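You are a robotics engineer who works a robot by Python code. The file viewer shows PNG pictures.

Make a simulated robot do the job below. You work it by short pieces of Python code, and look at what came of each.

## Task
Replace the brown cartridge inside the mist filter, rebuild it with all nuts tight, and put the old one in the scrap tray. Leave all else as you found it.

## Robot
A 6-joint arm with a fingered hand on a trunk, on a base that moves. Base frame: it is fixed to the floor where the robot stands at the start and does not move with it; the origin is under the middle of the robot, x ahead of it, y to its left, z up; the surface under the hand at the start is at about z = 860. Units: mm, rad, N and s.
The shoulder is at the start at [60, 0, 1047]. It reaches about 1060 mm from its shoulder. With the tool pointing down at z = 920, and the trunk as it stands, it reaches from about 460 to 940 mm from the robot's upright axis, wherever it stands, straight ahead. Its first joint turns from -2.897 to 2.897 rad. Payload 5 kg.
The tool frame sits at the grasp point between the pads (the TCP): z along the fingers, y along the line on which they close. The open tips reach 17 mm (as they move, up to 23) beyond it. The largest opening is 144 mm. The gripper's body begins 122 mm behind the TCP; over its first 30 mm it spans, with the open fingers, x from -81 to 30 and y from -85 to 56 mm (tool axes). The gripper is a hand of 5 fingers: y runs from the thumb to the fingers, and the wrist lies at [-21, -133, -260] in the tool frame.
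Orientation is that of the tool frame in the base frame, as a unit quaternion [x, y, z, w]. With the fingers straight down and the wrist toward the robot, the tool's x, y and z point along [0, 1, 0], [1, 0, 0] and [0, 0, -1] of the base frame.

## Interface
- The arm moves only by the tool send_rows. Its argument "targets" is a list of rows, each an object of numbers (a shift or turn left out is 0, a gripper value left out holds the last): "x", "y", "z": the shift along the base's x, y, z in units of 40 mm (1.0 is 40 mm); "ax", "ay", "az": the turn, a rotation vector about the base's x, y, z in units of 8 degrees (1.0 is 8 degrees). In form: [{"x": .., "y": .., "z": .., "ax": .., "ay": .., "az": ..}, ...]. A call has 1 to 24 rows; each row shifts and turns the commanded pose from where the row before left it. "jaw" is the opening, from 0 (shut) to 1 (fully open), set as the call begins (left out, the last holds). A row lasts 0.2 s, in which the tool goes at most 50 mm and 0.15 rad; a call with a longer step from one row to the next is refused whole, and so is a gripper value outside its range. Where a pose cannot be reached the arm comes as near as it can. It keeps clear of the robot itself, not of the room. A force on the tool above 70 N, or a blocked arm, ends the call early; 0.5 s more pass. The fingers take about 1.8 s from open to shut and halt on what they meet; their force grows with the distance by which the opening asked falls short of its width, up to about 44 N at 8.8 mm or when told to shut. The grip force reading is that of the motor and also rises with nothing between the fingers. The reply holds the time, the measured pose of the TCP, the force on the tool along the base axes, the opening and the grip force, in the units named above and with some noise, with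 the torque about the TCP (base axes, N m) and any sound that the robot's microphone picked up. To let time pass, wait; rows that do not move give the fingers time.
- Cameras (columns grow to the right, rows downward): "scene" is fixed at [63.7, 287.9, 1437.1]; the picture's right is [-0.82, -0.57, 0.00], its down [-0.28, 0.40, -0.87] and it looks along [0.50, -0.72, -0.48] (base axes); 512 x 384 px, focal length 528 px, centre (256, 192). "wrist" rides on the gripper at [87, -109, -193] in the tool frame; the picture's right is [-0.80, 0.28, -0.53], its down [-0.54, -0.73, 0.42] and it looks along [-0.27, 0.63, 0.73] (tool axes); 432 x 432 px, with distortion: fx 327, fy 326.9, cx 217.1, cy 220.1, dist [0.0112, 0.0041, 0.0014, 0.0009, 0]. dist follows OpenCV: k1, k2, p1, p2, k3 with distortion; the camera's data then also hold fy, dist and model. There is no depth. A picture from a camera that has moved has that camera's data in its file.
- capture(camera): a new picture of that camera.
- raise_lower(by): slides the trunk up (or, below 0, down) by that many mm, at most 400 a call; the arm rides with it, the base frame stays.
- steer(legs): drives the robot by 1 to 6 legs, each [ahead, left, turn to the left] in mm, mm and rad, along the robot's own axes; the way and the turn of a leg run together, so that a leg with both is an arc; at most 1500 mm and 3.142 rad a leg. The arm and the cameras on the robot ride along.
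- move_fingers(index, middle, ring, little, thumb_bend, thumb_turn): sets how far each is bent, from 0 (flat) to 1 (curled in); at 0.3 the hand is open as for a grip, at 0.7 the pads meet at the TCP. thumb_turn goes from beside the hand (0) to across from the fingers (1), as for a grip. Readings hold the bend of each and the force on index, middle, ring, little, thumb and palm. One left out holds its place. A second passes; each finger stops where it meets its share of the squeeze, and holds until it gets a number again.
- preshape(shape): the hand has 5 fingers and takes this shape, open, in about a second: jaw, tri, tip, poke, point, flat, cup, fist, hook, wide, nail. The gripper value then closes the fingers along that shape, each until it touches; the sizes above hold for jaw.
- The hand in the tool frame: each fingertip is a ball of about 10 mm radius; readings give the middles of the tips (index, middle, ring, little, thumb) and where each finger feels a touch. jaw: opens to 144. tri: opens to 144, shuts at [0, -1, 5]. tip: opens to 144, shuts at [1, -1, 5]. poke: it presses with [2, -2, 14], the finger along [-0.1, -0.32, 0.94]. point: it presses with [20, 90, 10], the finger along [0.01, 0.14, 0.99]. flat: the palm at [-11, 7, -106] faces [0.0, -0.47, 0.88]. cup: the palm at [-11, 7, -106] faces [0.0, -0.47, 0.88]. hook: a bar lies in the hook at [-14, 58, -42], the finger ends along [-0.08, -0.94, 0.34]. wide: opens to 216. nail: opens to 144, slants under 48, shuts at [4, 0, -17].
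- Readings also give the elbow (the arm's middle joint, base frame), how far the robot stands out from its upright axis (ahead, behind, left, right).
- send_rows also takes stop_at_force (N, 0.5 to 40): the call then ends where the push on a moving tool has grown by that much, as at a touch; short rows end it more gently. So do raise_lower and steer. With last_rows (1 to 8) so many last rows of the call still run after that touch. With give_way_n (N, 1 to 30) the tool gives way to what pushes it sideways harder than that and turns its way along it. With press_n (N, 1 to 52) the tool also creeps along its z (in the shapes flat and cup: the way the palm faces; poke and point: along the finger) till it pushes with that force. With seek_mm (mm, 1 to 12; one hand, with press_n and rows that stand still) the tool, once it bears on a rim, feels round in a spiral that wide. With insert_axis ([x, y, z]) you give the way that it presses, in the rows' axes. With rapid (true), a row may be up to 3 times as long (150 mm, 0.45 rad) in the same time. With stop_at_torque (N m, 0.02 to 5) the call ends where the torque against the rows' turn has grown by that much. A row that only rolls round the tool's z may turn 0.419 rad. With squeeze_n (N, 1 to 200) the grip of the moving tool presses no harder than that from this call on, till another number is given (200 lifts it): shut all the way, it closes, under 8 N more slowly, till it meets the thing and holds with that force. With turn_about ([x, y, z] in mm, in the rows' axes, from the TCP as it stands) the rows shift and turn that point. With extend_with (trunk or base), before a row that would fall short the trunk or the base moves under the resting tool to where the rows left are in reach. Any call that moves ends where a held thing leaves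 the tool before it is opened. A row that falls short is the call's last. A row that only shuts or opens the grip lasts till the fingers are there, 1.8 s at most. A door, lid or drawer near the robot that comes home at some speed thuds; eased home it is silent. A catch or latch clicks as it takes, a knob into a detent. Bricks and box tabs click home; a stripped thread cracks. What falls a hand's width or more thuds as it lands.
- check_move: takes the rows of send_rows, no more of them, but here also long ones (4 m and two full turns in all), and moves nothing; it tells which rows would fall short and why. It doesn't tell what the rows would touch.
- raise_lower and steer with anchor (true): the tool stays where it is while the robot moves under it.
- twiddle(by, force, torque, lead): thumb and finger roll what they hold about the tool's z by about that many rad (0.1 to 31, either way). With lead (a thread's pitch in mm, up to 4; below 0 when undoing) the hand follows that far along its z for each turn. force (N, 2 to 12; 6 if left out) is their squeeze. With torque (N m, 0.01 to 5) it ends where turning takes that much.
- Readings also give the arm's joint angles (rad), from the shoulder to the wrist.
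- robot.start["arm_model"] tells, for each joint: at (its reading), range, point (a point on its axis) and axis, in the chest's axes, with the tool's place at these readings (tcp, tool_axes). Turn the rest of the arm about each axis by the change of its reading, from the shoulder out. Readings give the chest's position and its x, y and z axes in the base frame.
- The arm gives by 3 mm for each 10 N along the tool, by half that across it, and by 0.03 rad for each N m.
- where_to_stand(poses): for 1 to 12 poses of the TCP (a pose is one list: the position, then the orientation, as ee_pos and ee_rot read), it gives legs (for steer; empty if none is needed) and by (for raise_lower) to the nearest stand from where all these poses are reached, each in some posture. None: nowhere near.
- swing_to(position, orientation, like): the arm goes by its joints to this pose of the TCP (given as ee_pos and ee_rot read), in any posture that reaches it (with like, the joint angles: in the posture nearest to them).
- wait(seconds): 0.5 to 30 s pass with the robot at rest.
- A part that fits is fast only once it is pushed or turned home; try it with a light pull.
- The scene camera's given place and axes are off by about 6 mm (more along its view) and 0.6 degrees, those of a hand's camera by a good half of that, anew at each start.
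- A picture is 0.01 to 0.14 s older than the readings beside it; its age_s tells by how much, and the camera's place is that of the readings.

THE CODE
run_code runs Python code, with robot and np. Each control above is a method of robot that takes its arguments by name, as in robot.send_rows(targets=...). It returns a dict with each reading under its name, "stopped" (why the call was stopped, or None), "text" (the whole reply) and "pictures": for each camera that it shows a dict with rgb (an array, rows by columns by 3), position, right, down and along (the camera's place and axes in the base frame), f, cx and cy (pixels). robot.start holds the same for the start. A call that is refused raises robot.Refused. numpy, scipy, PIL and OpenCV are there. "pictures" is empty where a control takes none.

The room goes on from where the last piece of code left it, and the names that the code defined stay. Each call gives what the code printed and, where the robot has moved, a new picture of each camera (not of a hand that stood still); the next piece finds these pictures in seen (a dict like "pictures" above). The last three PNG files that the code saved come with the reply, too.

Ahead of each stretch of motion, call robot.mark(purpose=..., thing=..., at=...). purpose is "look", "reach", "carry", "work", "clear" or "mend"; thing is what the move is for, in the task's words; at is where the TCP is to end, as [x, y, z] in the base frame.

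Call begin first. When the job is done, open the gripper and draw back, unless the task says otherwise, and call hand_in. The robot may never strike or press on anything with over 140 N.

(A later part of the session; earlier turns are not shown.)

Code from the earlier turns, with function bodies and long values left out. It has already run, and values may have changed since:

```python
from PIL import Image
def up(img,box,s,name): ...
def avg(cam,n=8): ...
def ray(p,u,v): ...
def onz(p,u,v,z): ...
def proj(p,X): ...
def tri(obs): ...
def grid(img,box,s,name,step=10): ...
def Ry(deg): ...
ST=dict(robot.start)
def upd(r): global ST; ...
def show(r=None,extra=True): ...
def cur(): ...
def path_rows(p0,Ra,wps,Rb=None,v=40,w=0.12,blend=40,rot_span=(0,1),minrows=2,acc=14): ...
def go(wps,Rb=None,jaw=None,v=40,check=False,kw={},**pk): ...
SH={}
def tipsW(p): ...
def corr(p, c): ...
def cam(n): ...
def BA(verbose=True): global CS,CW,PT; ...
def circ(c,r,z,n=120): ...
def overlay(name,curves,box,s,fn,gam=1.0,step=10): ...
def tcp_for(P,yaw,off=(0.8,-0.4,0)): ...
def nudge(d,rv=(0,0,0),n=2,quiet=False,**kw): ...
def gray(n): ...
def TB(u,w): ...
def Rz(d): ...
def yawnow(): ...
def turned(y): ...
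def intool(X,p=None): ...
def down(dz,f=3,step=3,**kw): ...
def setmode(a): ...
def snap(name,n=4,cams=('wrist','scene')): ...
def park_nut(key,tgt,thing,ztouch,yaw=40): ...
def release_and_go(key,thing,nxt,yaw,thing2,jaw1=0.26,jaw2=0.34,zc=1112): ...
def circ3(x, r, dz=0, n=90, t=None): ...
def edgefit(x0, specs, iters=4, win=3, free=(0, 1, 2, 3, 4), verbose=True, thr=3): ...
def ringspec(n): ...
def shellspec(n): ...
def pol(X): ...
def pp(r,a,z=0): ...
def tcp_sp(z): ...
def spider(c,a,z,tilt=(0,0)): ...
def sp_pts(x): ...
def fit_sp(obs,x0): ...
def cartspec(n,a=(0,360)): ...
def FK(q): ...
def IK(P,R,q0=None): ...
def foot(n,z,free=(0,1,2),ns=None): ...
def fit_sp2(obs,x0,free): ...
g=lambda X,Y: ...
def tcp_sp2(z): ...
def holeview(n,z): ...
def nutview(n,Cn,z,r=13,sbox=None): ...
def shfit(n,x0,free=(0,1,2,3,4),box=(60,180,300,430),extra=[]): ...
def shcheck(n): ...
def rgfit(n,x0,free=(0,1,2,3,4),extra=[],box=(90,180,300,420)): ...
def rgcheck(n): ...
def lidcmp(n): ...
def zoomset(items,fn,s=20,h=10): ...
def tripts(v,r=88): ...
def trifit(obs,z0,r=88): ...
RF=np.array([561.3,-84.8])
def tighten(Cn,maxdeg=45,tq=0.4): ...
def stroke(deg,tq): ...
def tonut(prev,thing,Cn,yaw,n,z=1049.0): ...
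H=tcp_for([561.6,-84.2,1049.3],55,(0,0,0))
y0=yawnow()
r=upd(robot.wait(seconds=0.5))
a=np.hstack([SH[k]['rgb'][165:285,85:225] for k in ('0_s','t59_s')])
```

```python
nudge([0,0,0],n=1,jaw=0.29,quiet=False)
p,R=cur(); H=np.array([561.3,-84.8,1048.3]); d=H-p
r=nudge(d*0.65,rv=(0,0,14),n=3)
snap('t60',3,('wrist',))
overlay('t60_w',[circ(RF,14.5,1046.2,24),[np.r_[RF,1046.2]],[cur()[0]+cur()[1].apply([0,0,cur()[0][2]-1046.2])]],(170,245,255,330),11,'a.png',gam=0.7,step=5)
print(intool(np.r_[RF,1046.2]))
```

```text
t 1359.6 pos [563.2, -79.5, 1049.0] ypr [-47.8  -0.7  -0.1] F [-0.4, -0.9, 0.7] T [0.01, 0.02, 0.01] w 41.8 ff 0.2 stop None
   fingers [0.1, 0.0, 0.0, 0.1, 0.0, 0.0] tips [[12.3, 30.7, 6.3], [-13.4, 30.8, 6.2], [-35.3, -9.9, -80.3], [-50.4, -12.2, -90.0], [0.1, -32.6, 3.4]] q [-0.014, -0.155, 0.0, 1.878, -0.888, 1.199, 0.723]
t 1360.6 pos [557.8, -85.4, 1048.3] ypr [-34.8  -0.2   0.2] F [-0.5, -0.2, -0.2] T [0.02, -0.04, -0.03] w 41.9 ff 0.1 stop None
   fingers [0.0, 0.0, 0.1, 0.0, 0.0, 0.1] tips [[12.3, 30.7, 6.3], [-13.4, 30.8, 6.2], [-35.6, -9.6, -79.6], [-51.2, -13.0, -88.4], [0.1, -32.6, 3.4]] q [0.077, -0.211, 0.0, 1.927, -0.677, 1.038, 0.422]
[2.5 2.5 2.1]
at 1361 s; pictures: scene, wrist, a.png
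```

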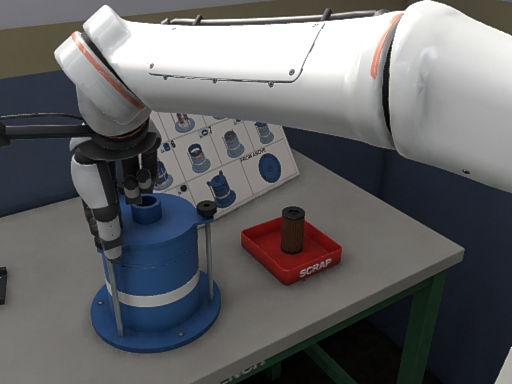

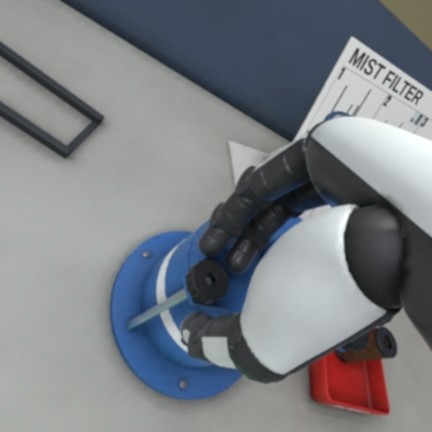

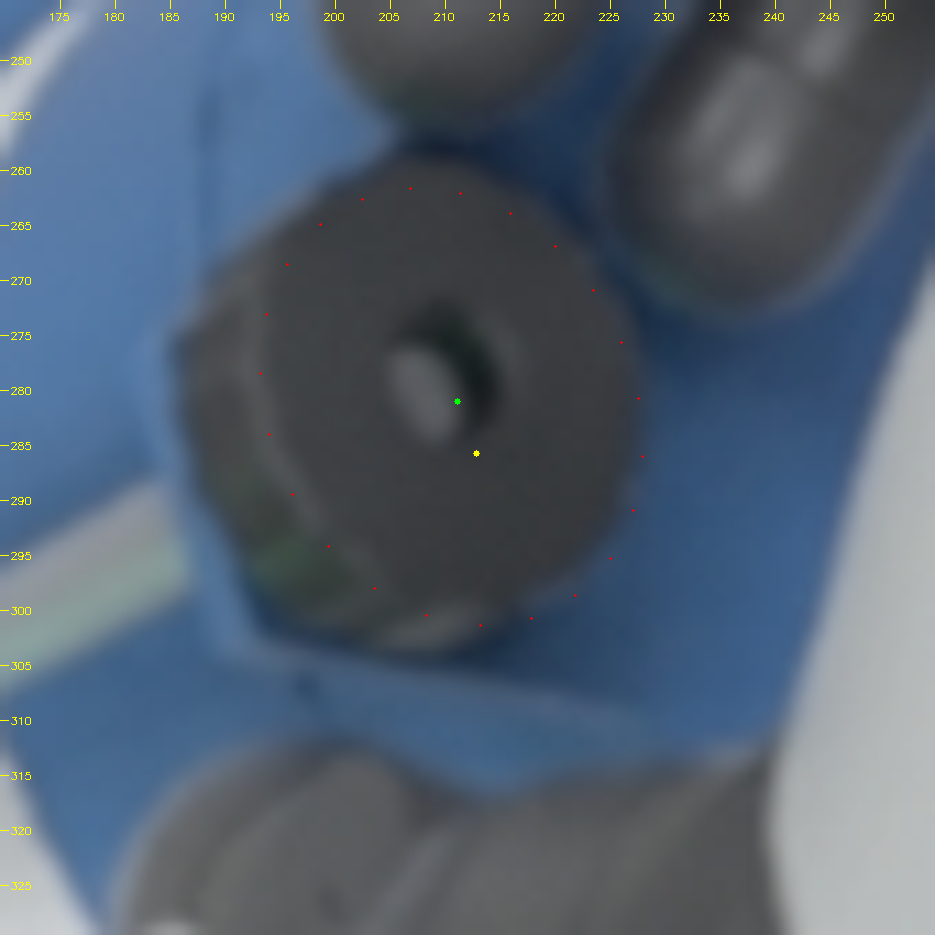

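```python
X=np.ravel(onz(cam('t60_w'),210.0,278.8,1046.2)); print(X,intool(X))
r=nudge([1.2,0,0],rv=(0,0,-5),n=3)
snap('t61',3,('wrist',))
overlay('t61_w',[circ(X,14.5,1046.2,24),[X],[cur()[0]+cur()[1].apply([0,0,cur()[0][2]-1046.2])]],(170,245,255,330),11,'a.png',gam=0.7,step=5)
print(intool(X))
```

```text
[ 562.9  -84.3 1046.2] [3.8 3.6 2.1]
t 1361.7 pos [560.0, -84.6, 1048.6] ypr [-39.9  -0.3   0.2] F [-0.4, 0.1, 0.0] T [-0.04, -0.01, 0.01] w 41.9 ff 0.1 stop None
   fingers [0.0, 0.1, 0.0, 0.0, 0.0, 0.0] tips [[12.3, 30.7, 6.3], [-13.4, 30.8, 6.2], [-35.6, -9.6, -79.6], [-51.2, -13.0, -88.4], [0.1, -32.6, 3.4]] q [0.047, -0.192, 0.0, 1.911, -0.759, 1.093, 0.543]
[2.1 2.1 2.4]
at 1362 s; pictures: scene, wrist, a.png
```

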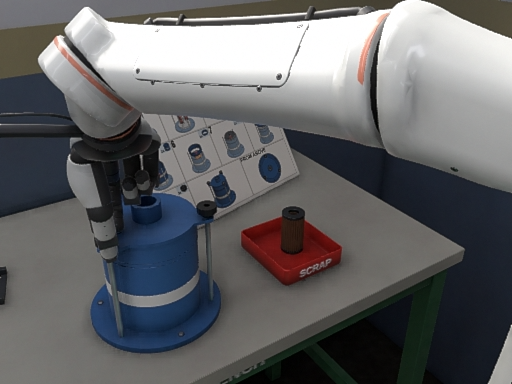

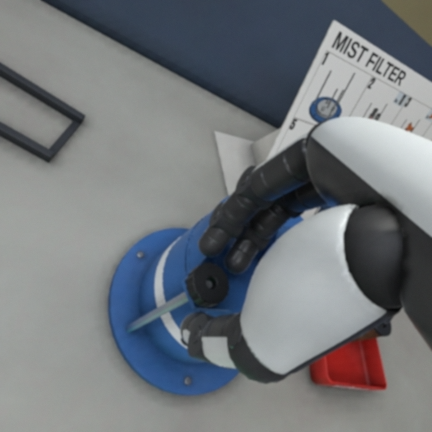

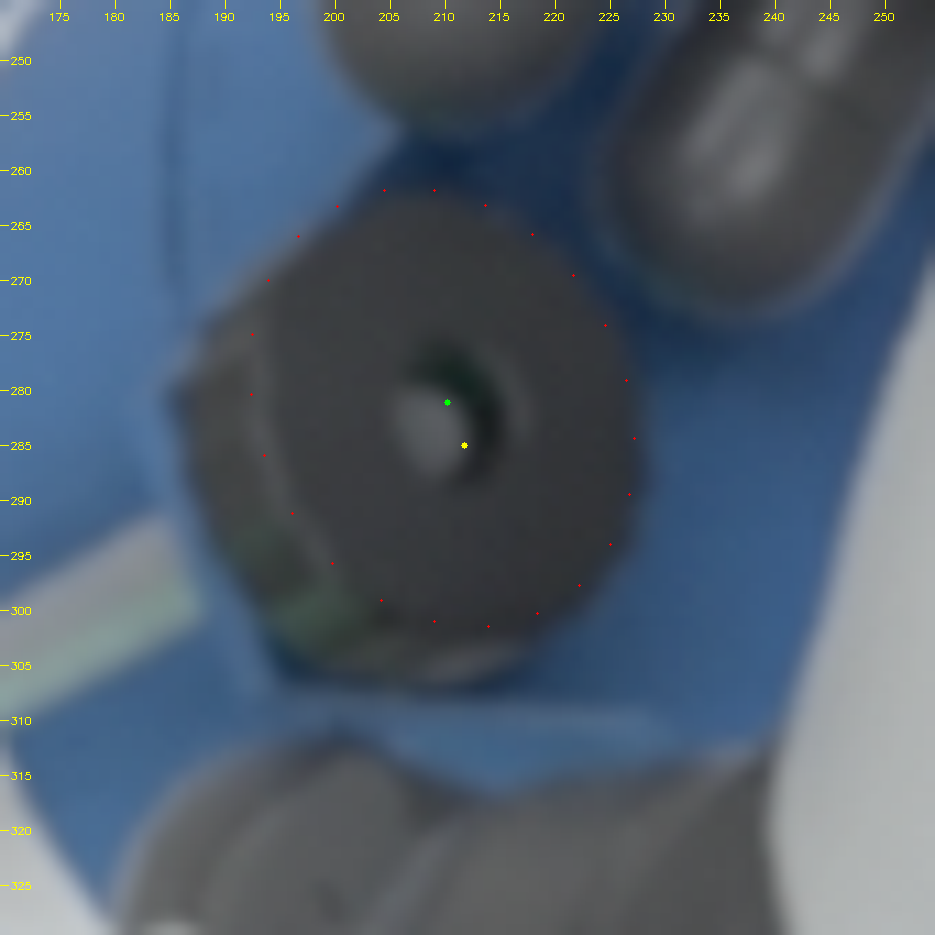

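```python
p,R=cur()
r=nudge(R.apply([2.0,0.7,0.2]),rv=(0,0,-1),n=2,quiet=True)
r=nudge([0,0,0],n=1,jaw=0.0,squeeze_n=32,quiet=True)
r=nudge([0,0,0],n=2); print(r.get('touch'))
snap('t62',2,('wrist',))
y0=yawnow()
r=nudge([0,0,0],rv=(0,0,-16),n=10,stop_at_torque=0.38)
print('turned',round(yawnow()-y0,1),r.get('touch'))
snap('t63',2,('wrist',))
a=np.hstack([SH[k]['rgb'][240:330,165:255] for k in ('t62_w','t63_w')]); a=(255*(a/255.)**0.6).astype(np.uint8)
Image.fromarray(a).resize((1440,720),Image.LANCZOS).save('c.png')
```

```text
t 1364.9 pos [558.6, -84.5, 1048.5] ypr [-40.7   0.    0.4] F [-6.5, 1.7, 1.3] T [0.03, 0.03, 0.06] w 14.6 ff 31.8 stop None
   fingers [18.0, 15.2, 0.1, 0.1, 26.7, 0.1] tips [[12.2, 15.8, 5.1], [-13.5, 11.8, 2.9], [-35.2, -8.0, -92.3], [-51.2, -9.3, -99.3], [-2.7, -16.2, 3.2]] q [0.04, -0.187, 0.0, 1.909, -0.773, 1.105, 0.562]
[[11.6, 14.0, 4.2], [-9.8, 10.3, 3.1], None, None, [-1.3, -12.1, 2.7]]
t 1368.3 pos [558.3, -84.7, 1048.7] ypr [-56.    0.1  -0. ] F [-7.2, 0.5, -0.1] T [-0.04, -0.01, 0.3] w 13.5 ff 31.9 stop None
   fingers [19.5, 7.1, 0.0, 0.0, 31.5, 0.1] tips [[12.2, 15.8, 5.1], [-13.5, 11.8, 2.9], [-35.4, -6.0, -92.7], [-52.3, -7.9, -100.3], [-4.2, -15.9, 3.2]] q [-0.035, -0.122, 0.0, 1.847, -0.976, 1.321, 0.829]
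turned -15.3 [[10.6, 13.5, 4.6], [-10.0, 9.0, 3.3], None, None, [-1.9, -12.2, 3.3]]
at 1368 s; pictures: scene, wrist, c.png
```

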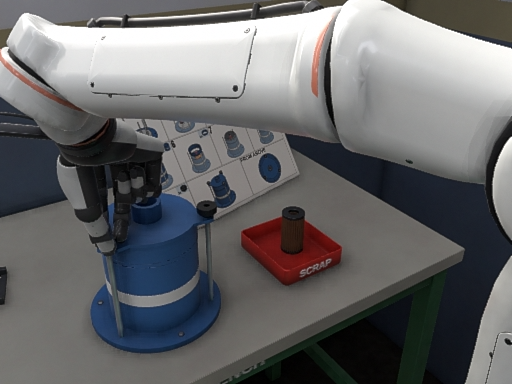

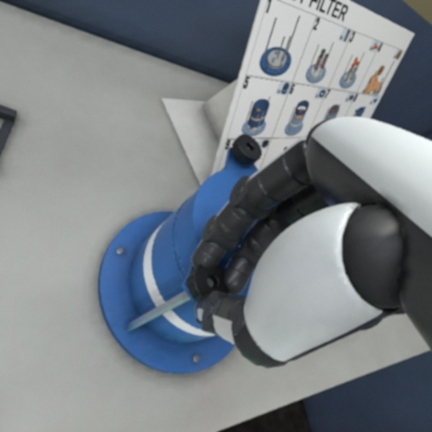

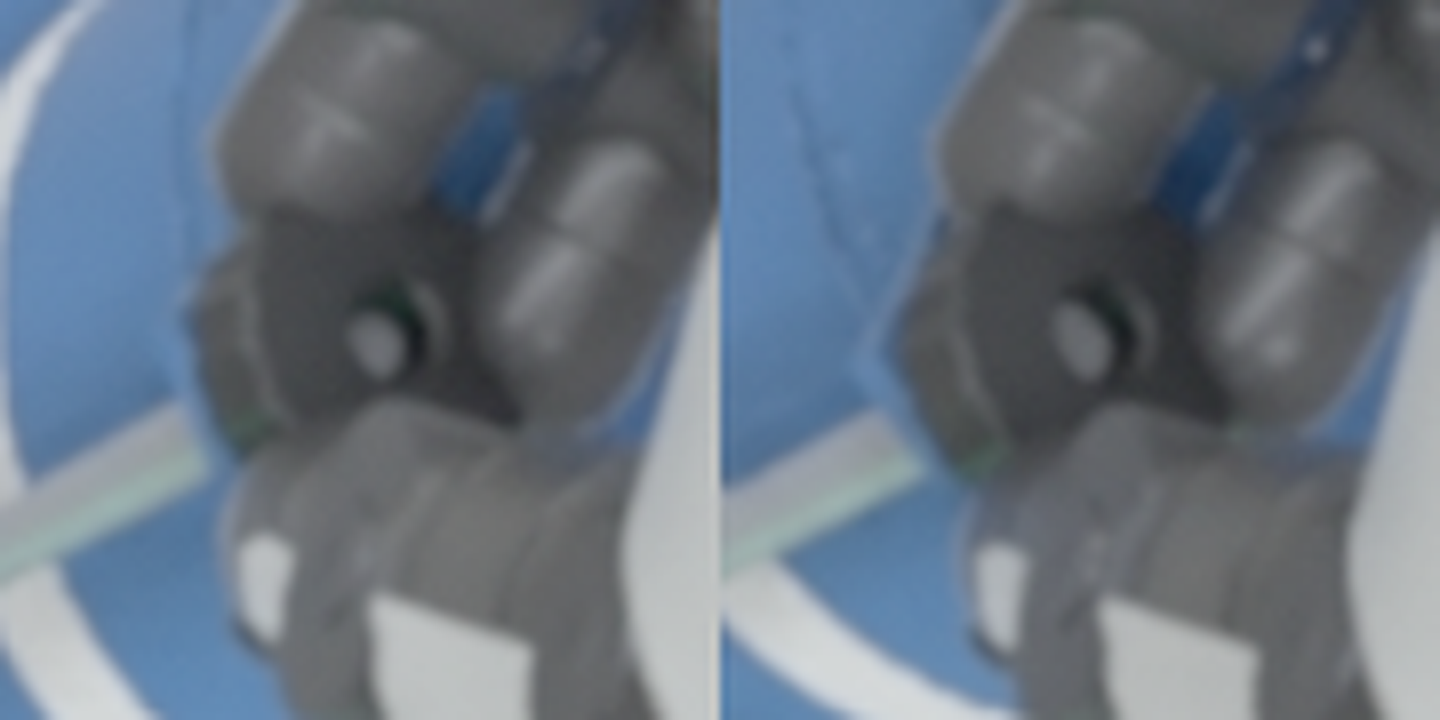

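```python
def creep(tq=0.39,maxn=5,step=4):
    th0=np.array(ST['fingertips'][4])
    for i in range(maxn):
        r=nudge([0,0,0],rv=(0,0,-step),n=2,quiet=True)
        th=np.array(r['fingertips'][4]); print(round(yawnow(),1),r['ee_pos'],r['torque'],r['wrist_force'],r['fingertips'][0],r['fingertips'][1],th,r['finger forces'])
        if r['torque'][2]>=tq or np.linalg.norm(th-th0)>3 or r['stopped'] or np.linalg.norm(r['wrist_force'])>16: break
    return r
r=creep()
snap('t64',3)
```

```text
-60.3 [556.7, -84.5, 1047.5] [0.02, -0.08, 0.39] [-9.8, 1.1, -0.9] [12.1, 17.7, 5.0] [-14.6, 8.7, 2.0] [ -3.5 -16.1   3.3] [24.0, 6.3, 0.0, 0.1, 33.4, 0.0]
at 1369 s; pictures: scene, wrist
```

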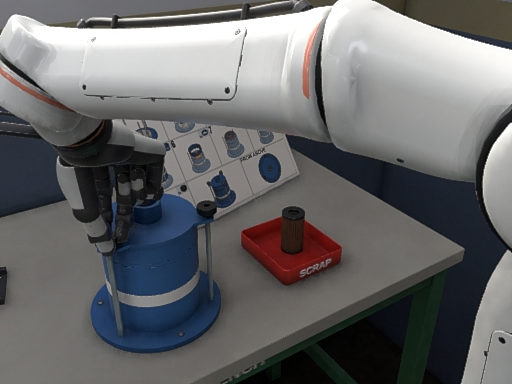

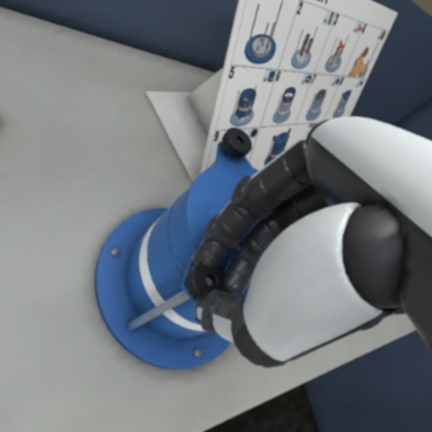

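```python
p,R=cur()
robot.mark(purpose='clear',thing='first black nut',at=[float(p[0]),float(p[1]),1090.0])
nudge([0,0,0],n=1,jaw=0.3,squeeze_n=30)
p,R=cur()
Cn=np.array([503.2,-225.3])
H=tcp_for([Cn[0],Cn[1],1049.0],45,(0,0,0))
robot.mark(purpose='reach',thing='second black nut',at=[float(a) for a in H])
go([[p[0],p[1],1095],[H[0],H[1],1095],[H[0],H[1],1070]],50,v=20,blend=18,rot_span=(0.15,0.92),acc=8,w=0.14)
go([H],45,v=8,acc=6)
snap('t65',3)
overlay('t65_w',[circ(Cn,14.5,1047,24),[np.r_[Cn,1047]],[cur()[0]+cur()[1].apply([0,0,cur()[0][2]-1047])]],(170,245,255,330),11,'a.png',gam=0.7,step=5)
print(intool(np.r_[Cn,1047]))
a=np.hstack([SH[k]['rgb'][165:285,85:225] for k in ('0_s','t65_s')]); Image.fromarray(a).resize((1960,840),Image.LANCZOS).save('c.png')
```

```text
t 1371.6 pos [556.5, -84.0, 1047.9] ypr [-59.6  -0.4  -0.1] F [-0.3, -0.4, 1.1] T [0.0, -0.05, -0.01] w 43.8 ff 0.1 stop None
   fingers [0.5, 0.1, 0.1, 0.1, 0.0, 0.0] tips [[11.5, 31.7, 6.3], [-11.8, 31.1, 4.5], [-35.2, -10.3, -79.5], [-52.5, -11.5, -88.2], [0.2, -33.3, 4.0]] q [-0.049, -0.115, 0.0, 1.84, -1.011, 1.367, 0.888]
t 1377.0 pos [506.7, -227.4, 1071.3] ypr [48.8  0.3 -0.2] F [-0.6, -0.3, 1.1] T [0.0, -0.02, 0.0] w 43.6 ff 0.0 stop None
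   fingers [0.1, 0.0, 0.0, 0.1, 0.0, 0.1] tips [[11.5, 31.7, 6.3], [-11.8, 31.1, 4.5], [-35.2, -10.3, -79.5], [-51.0, -11.7, -88.3], [0.2, -33.3, 4.0]] q [0.733, 0.157, 0.0, 1.475, 0.051, 1.852, -2.204]
t 1378.4 pos [504.7, -224.2, 1047.9] ypr [44.7  0.  -0. ] F [0.1, -0.4, -0.6] T [-0.07, 0.04, -0.06] w 43.5 ff 0.2 stop None
   fingers [0.0, 0.1, 0.0, 0.0, 0.1, 0.1] tips [[11.5, 31.7, 6.3], [-11.8, 31.1, 4.5], [-34.5, -9.4, -78.0], [-52.3, -11.1, -88.0], [0.2, -33.3, 4.0]] q [0.74, 0.119, 0.0, 1.581, 0.124, 1.728, -2.14]
[ 0.3 -1.8  0.9]
at 1378 s; pictures: scene, wrist, a.png, c.png
```

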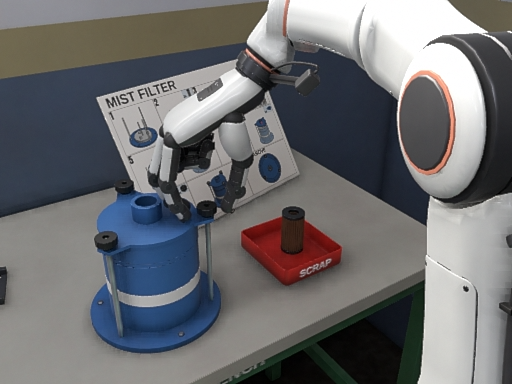

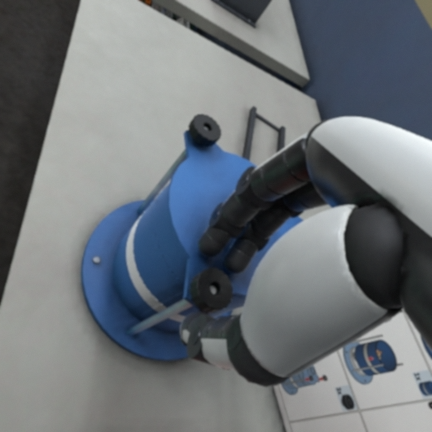

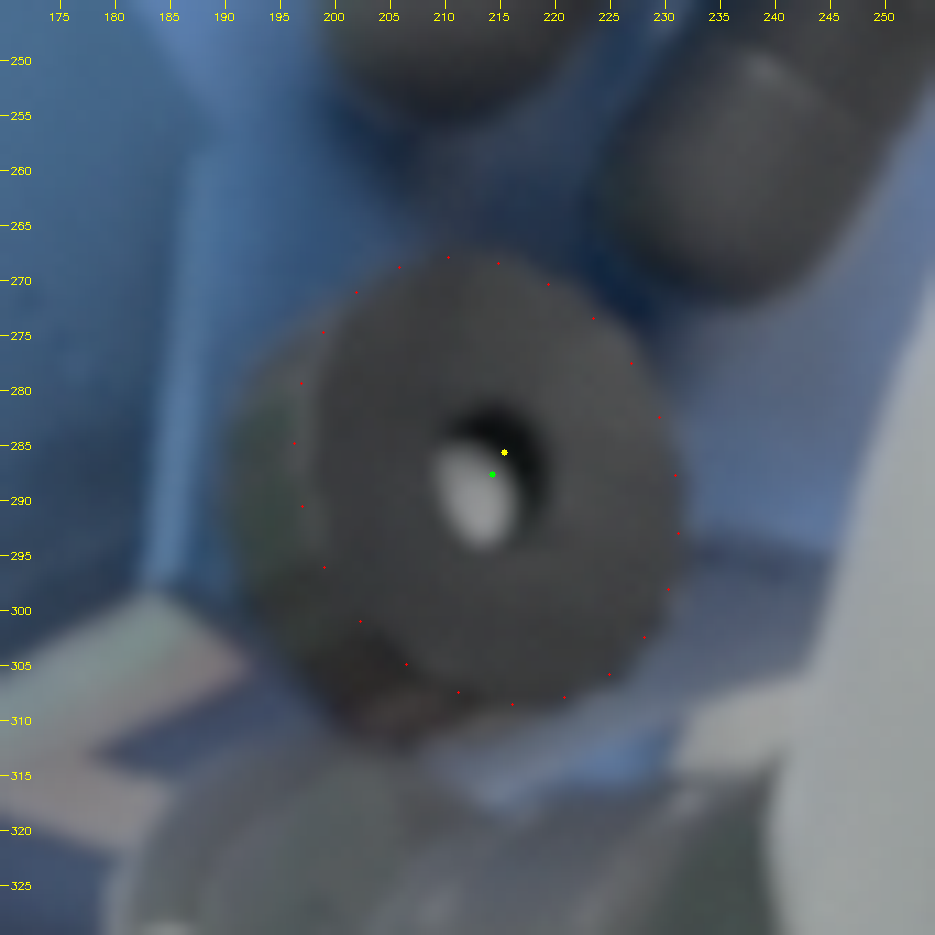

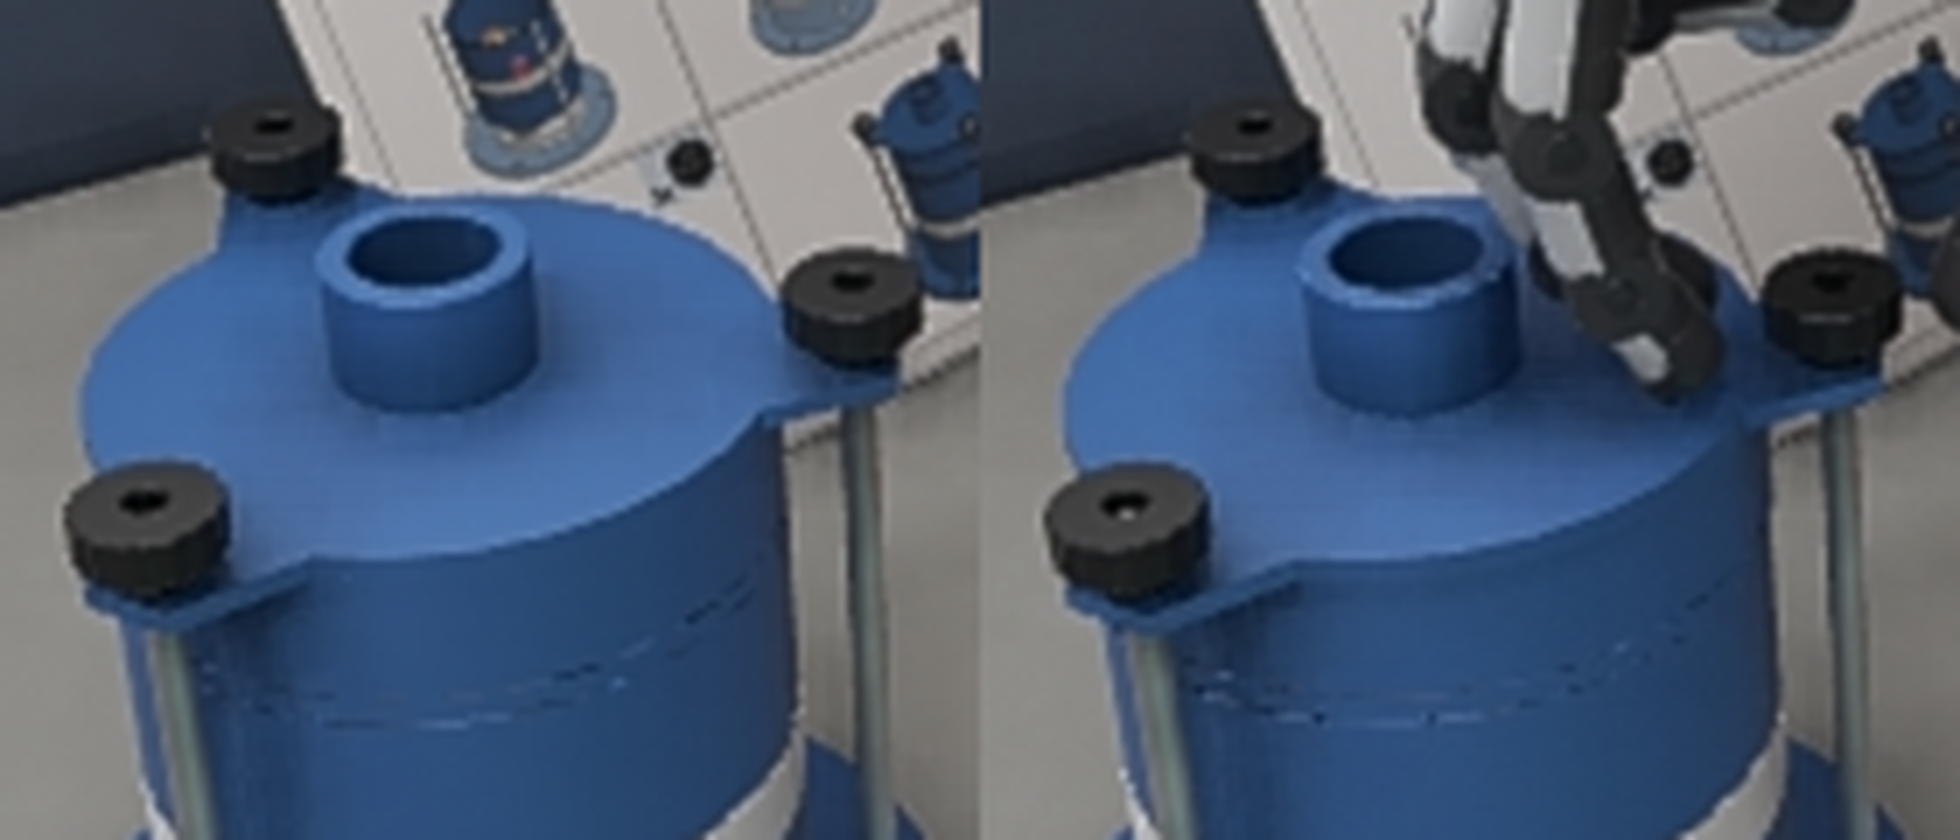

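```python
p,R=cur()
robot.mark(purpose='work',thing='second black nut',at=[503.3,-225.3,1048.0])
r=nudge(R.apply([0.2,-1.2,0]),n=2,quiet=True)
r=nudge([0,0,0],n=1,jaw=0.0,squeeze_n=30,quiet=True)
r=nudge([0,0,0],n=2); print(r.get('touch'))
assert r['finger forces'][4]>15
y0=yawnow()
r=nudge([0,0,0],rv=(0,0,-28),n=12,stop_at_torque=0.33)
print('turned',round(yawnow()-y0,1),r.get('touch'))
snap('t66',3)
```

```text
t 1381.8 pos [502.8, -223.9, 1046.5] ypr [45.  -0.   0.1] F [-1.6, -0.7, -0.1] T [-0.01, 0.03, 0.08] w 17.9 ff 29.9 stop None
   fingers [13.0, 13.5, 0.0, 0.0, 27.2, 0.0] tips [[12.0, 15.5, 4.2], [-12.8, 17.3, 5.3], [-35.9, -9.0, -91.8], [-52.5, -8.4, -99.0], [0.2, -23.4, 4.0]] q [0.742, 0.119, 0.0, 1.581, 0.12, 1.733, -2.145]
[[7.7, 9.7, 5.3], [-10.2, 10.9, 5.1], None, None, [-1.0, -14.6, 4.0]]
t 1384.8 pos [503.0, -223.6, 1046.4] ypr [17.2 -0.2  0.1] F [1.0, 2.2, 0.0] T [0.07, -0.02, 0.14] w 17.8 ff 30.3 stop None
   fingers [15.3, 17.1, 0.0, 0.0, 26.6, 0.1] tips [[11.6, 16.0, 6.4], [-12.4, 18.1, 5.6], [-35.1, -6.3, -93.0], [-52.2, -6.7, -100.1], [-2.5, -23.5, 4.7]] q [0.724, -0.066, 0.0, 1.789, 0.239, 1.323, -1.58]
turned -27.8 [[6.6, 11.2, 6.0], [-8.7, 12.0, 5.3], None, None, [-1.0, -15.2, 3.6]]
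at 1385 s; pictures: scene, wrist
```

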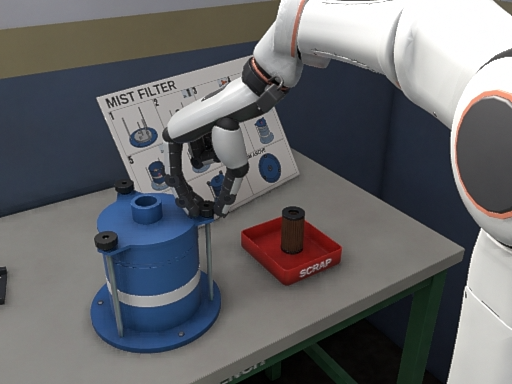

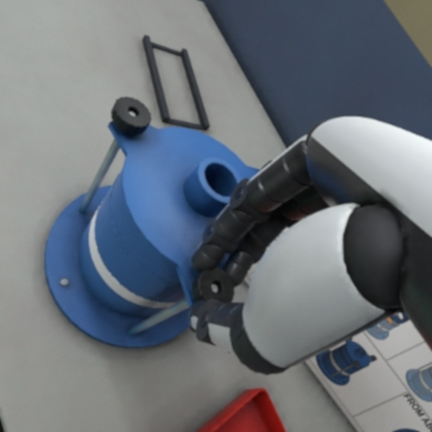

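```python
y0=yawnow()
r=nudge([0,0.4,0],rv=(0,0,-40),n=16,stop_at_torque=0.24)
print('turned',round(yawnow()-y0,1),r.get('touch'))
snap('t67',3)
```

```text
t 1389.4 pos [504.6, -222.8, 1047.8] ypr [-22.6  -0.   -0.3] F [4.0, 2.7, 0.7] T [0.03, -0.11, 0.36] w 17.4 ff 29.9 stop None
   fingers [19.2, 14.3, 0.1, 0.0, 27.0, 0.0] tips [[13.0, 16.1, 4.6], [-14.4, 20.1, 4.4], [-35.1, -6.3, -93.0], [-52.2, -6.7, -100.1], [-1.7, -21.6, 5.2]] q [0.55, -0.241, 0.0, 1.957, -0.108, 0.916, -0.463]
turned -39.7 [[7.0, 10.3, 4.2], [-11.6, 11.6, 5.1], None, None, [-0.8, -13.2, 4.2]]
at 1389 s; pictures: scene, wrist
```

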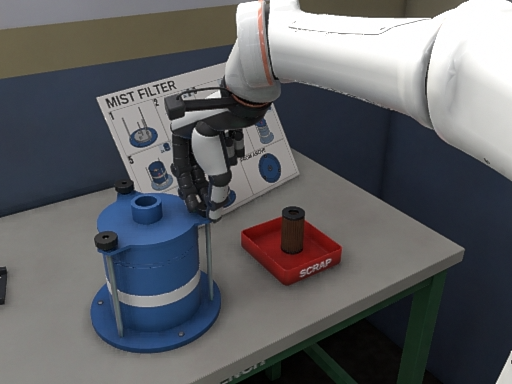

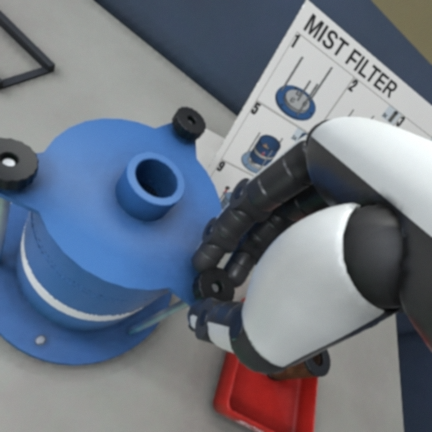

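```python
r=creep(tq=0.39,maxn=3,step=4)
snap('t68',3)
```

```text
-26.4 [504.9, -222.8, 1047.7] [0.02, -0.04, 0.38] [2.1, 2.8, 0.0] [13.0, 14.9, 4.9] [-14.4, 20.1, 4.4] [ -1.7 -21.6   5.2] [19.5, 14.6, 0.0, 0.0, 27.0, 0.1]
-30.4 [505.1, -222.8, 1047.7] [0.02, -0.03, 0.43] [3.7, 3.0, 0.3] [13.0, 14.9, 4.9] [-14.4, 20.1, 4.4] [ -1.7 -21.6   5.2] [19.6, 15.3, 0.0, 0.1, 26.3, 0.0]
at 1391 s; pictures: scene, wrist
```

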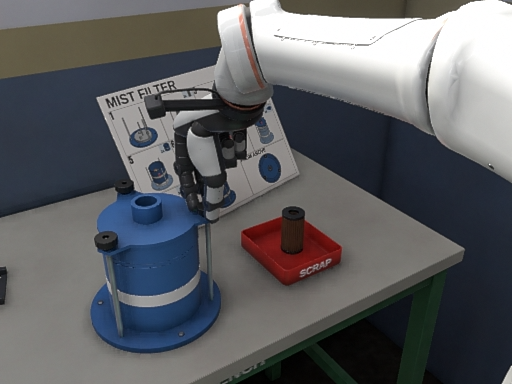

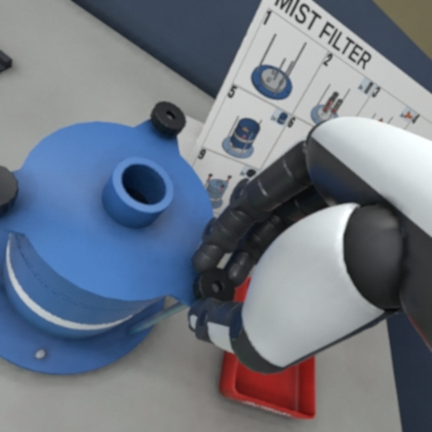

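```python
robot.mark(purpose='clear',thing='second black nut',at=[440.0,-225.0,1180.0])
nudge([0,0,0],n=1,jaw=0.3)
p,R=cur()
go([[p[0],p[1],1100]],v=20,acc=10)
go([[440,-225,1180]],-15,jaw=1.0,v=25,acc=10)
r=upd(robot.wait(seconds=1.0))
snap('end',5)
a=np.hstack([SH[k]['rgb'][165:360,80:235] for k in ('0_s','end_s')]); Image.fromarray(a).resize((1550,975),Image.LANCZOS).save('a.png')
a=np.hstack([SH[k]['rgb'] for k in ('0_s','end_s')]); Image.fromarray(a).resize((1843,691),Image.LANCZOS).save('b.png')
Image.fromarray(SH['end_w']['rgb']).resize((864,864),Image.LANCZOS).save('c.png')
```

```text
t 1393.0 pos [504.8, -223.5, 1048.8] ypr [-29.6  -0.   -0.5] F [0.1, -0.2, -0.8] T [-0.01, 0.0, 0.02] w 43.9 ff 0.1 stop None
   fingers [0.1, 0.0, 0.0, 0.0, 0.0, 0.0] tips [[12.3, 33.2, 6.3], [-12.4, 31.7, 6.3], [-35.4, -9.6, -79.4], [-50.6, -12.1, -88.8], [0.5, -33.2, 3.9]] q [0.501, -0.25, 0.0, 1.963, -0.258, 0.904, -0.213]
t 1394.5 pos [505.0, -223.9, 1100.0] ypr [-31.3   0.   -0.2] F [0.0, -0.4, 0.2] T [0.02, -0.03, 0.01] w 43.9 ff 0.0 stop None
   fingers [0.0, 0.0, 0.0, 0.1, 0.0, 0.1] tips [[12.3, 33.2, 6.3], [-12.4, 31.7, 6.3], [-35.4, -9.6, -79.4], [-50.6, -12.1, -88.8], [0.5, -33.2, 3.9]] q [0.497, -0.248, 0.0, 1.836, -0.323, 1.063, -0.225]
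t 1396.4 pos [437.4, -223.8, 1179.4] ypr [-14.7   0.1  -0.1] F [-0.3, -0.4, 0.0] T [0.06, -0.06, 0.05] w 136.2 ff 0.0 stop None
   fingers [0.1, 0.0, 0.0, 0.1, 0.0, 0.1] tips [[11.9, 80.3, 5.3], [-12.3, 82.4, 6.0], [-35.4, -9.6, -79.4], [-50.6, -12.1, -88.8], [0.0, -83.1, 2.8]] q [0.712, -0.319, 0.0, 1.7, -0.108, 1.395, -0.881]
at 1403 s; pictures: scene, wrist, a.png, b.png, c.png
```

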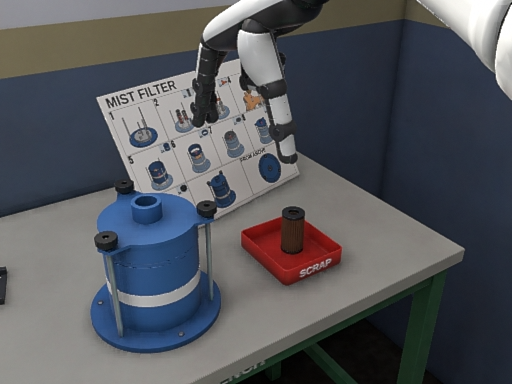

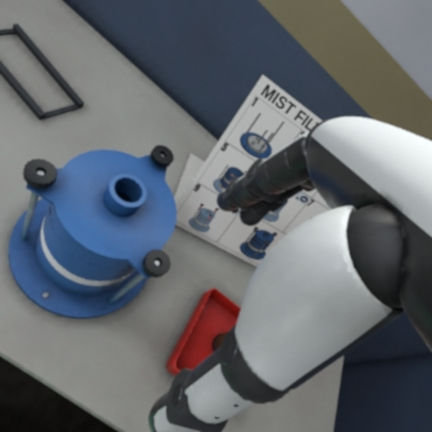

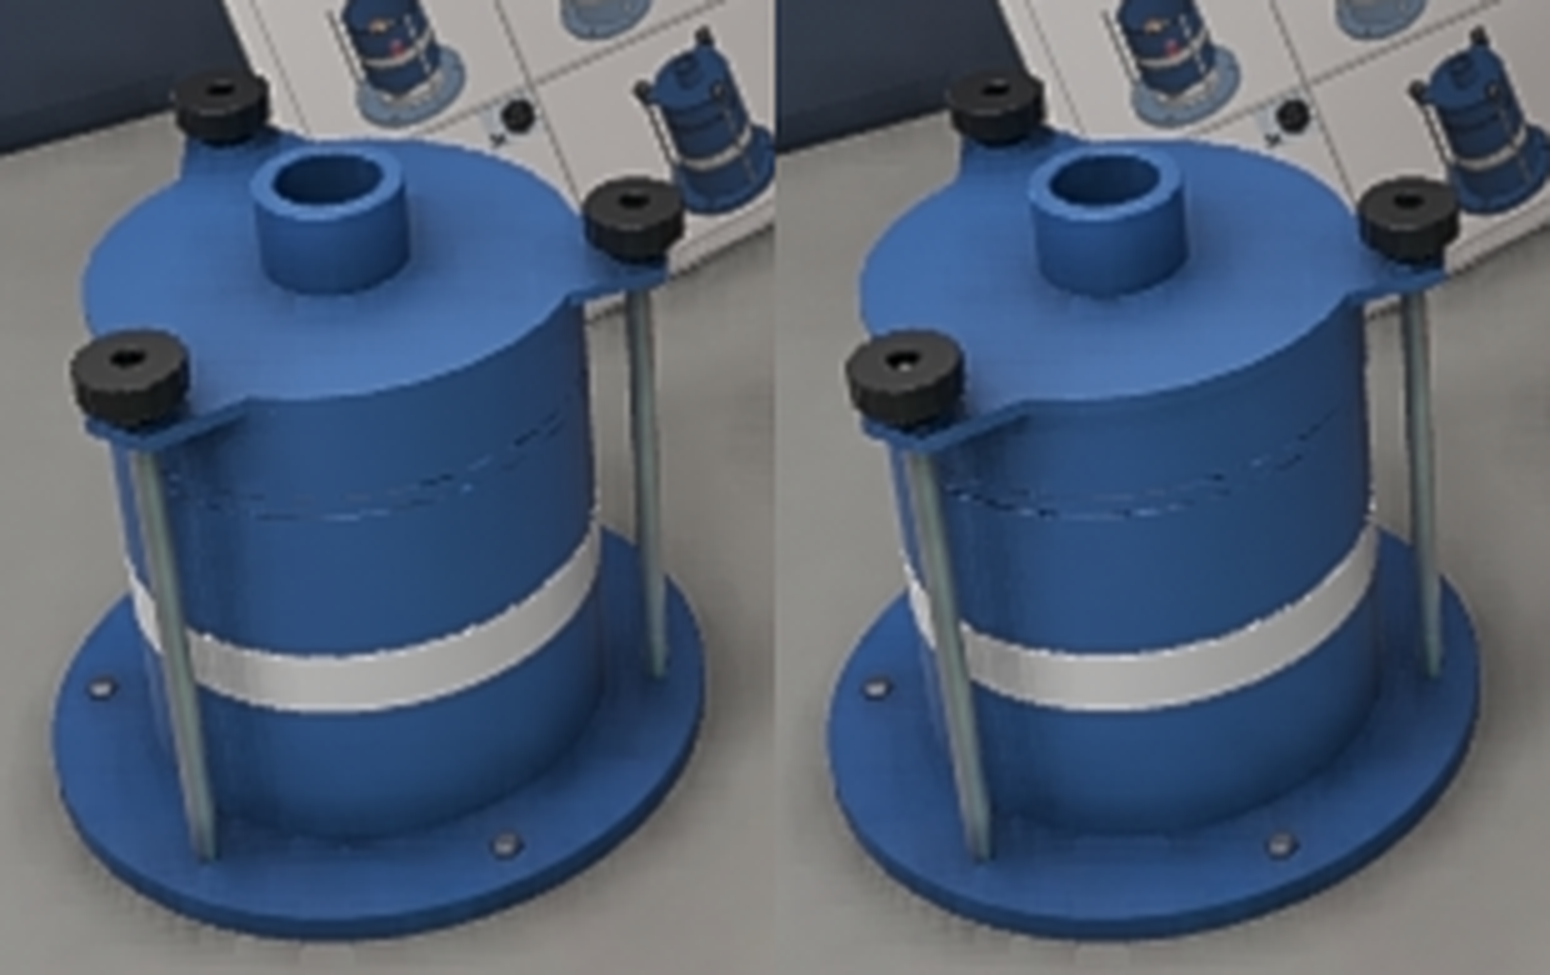

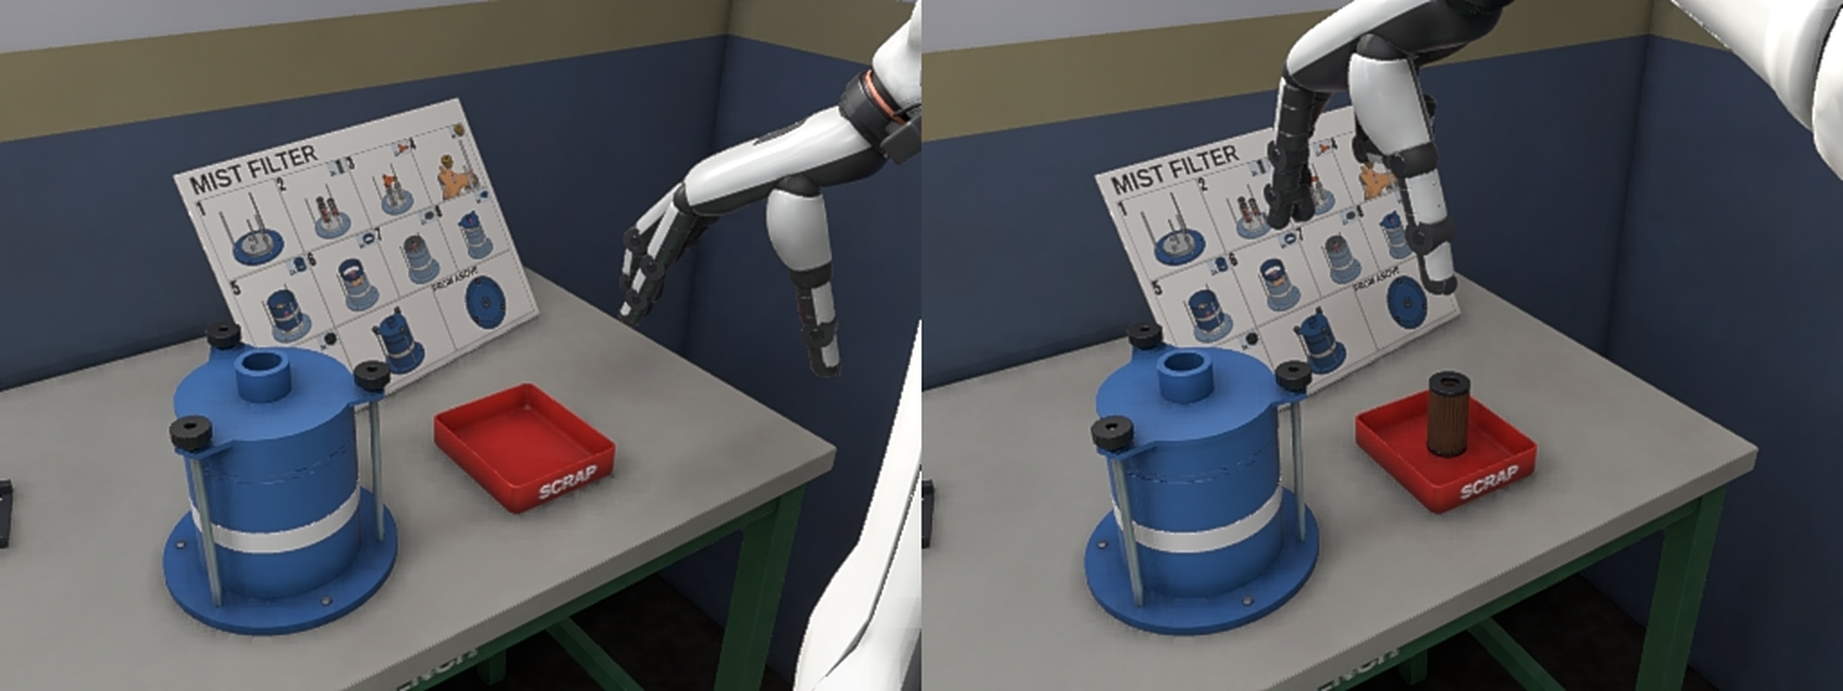

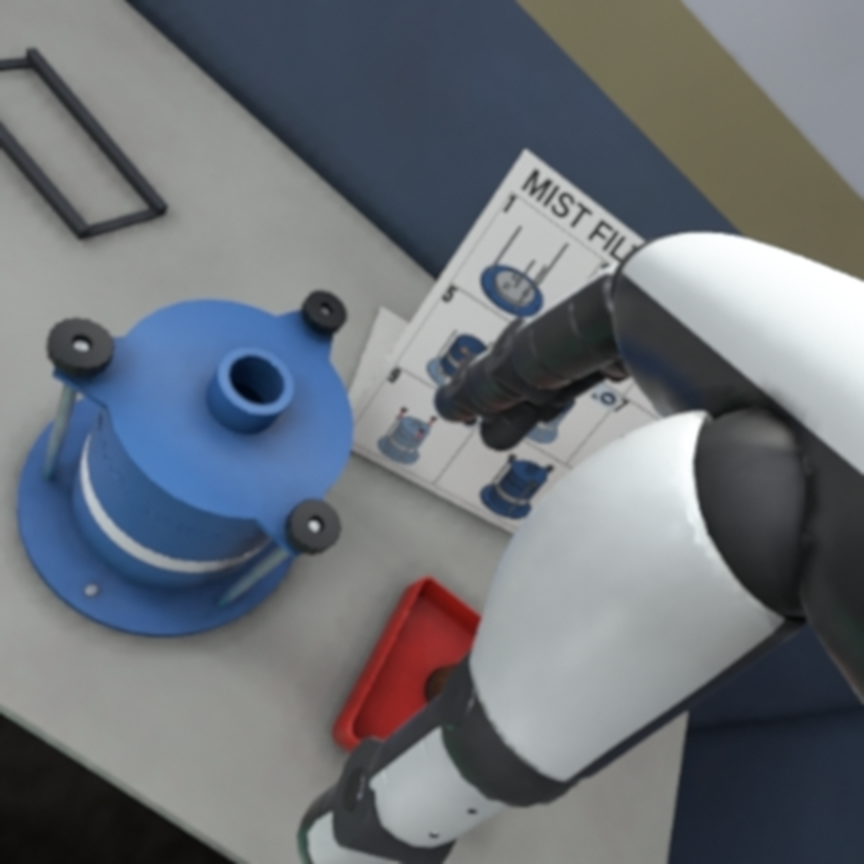

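Request:
hand_in()

```text
Handed in.
```

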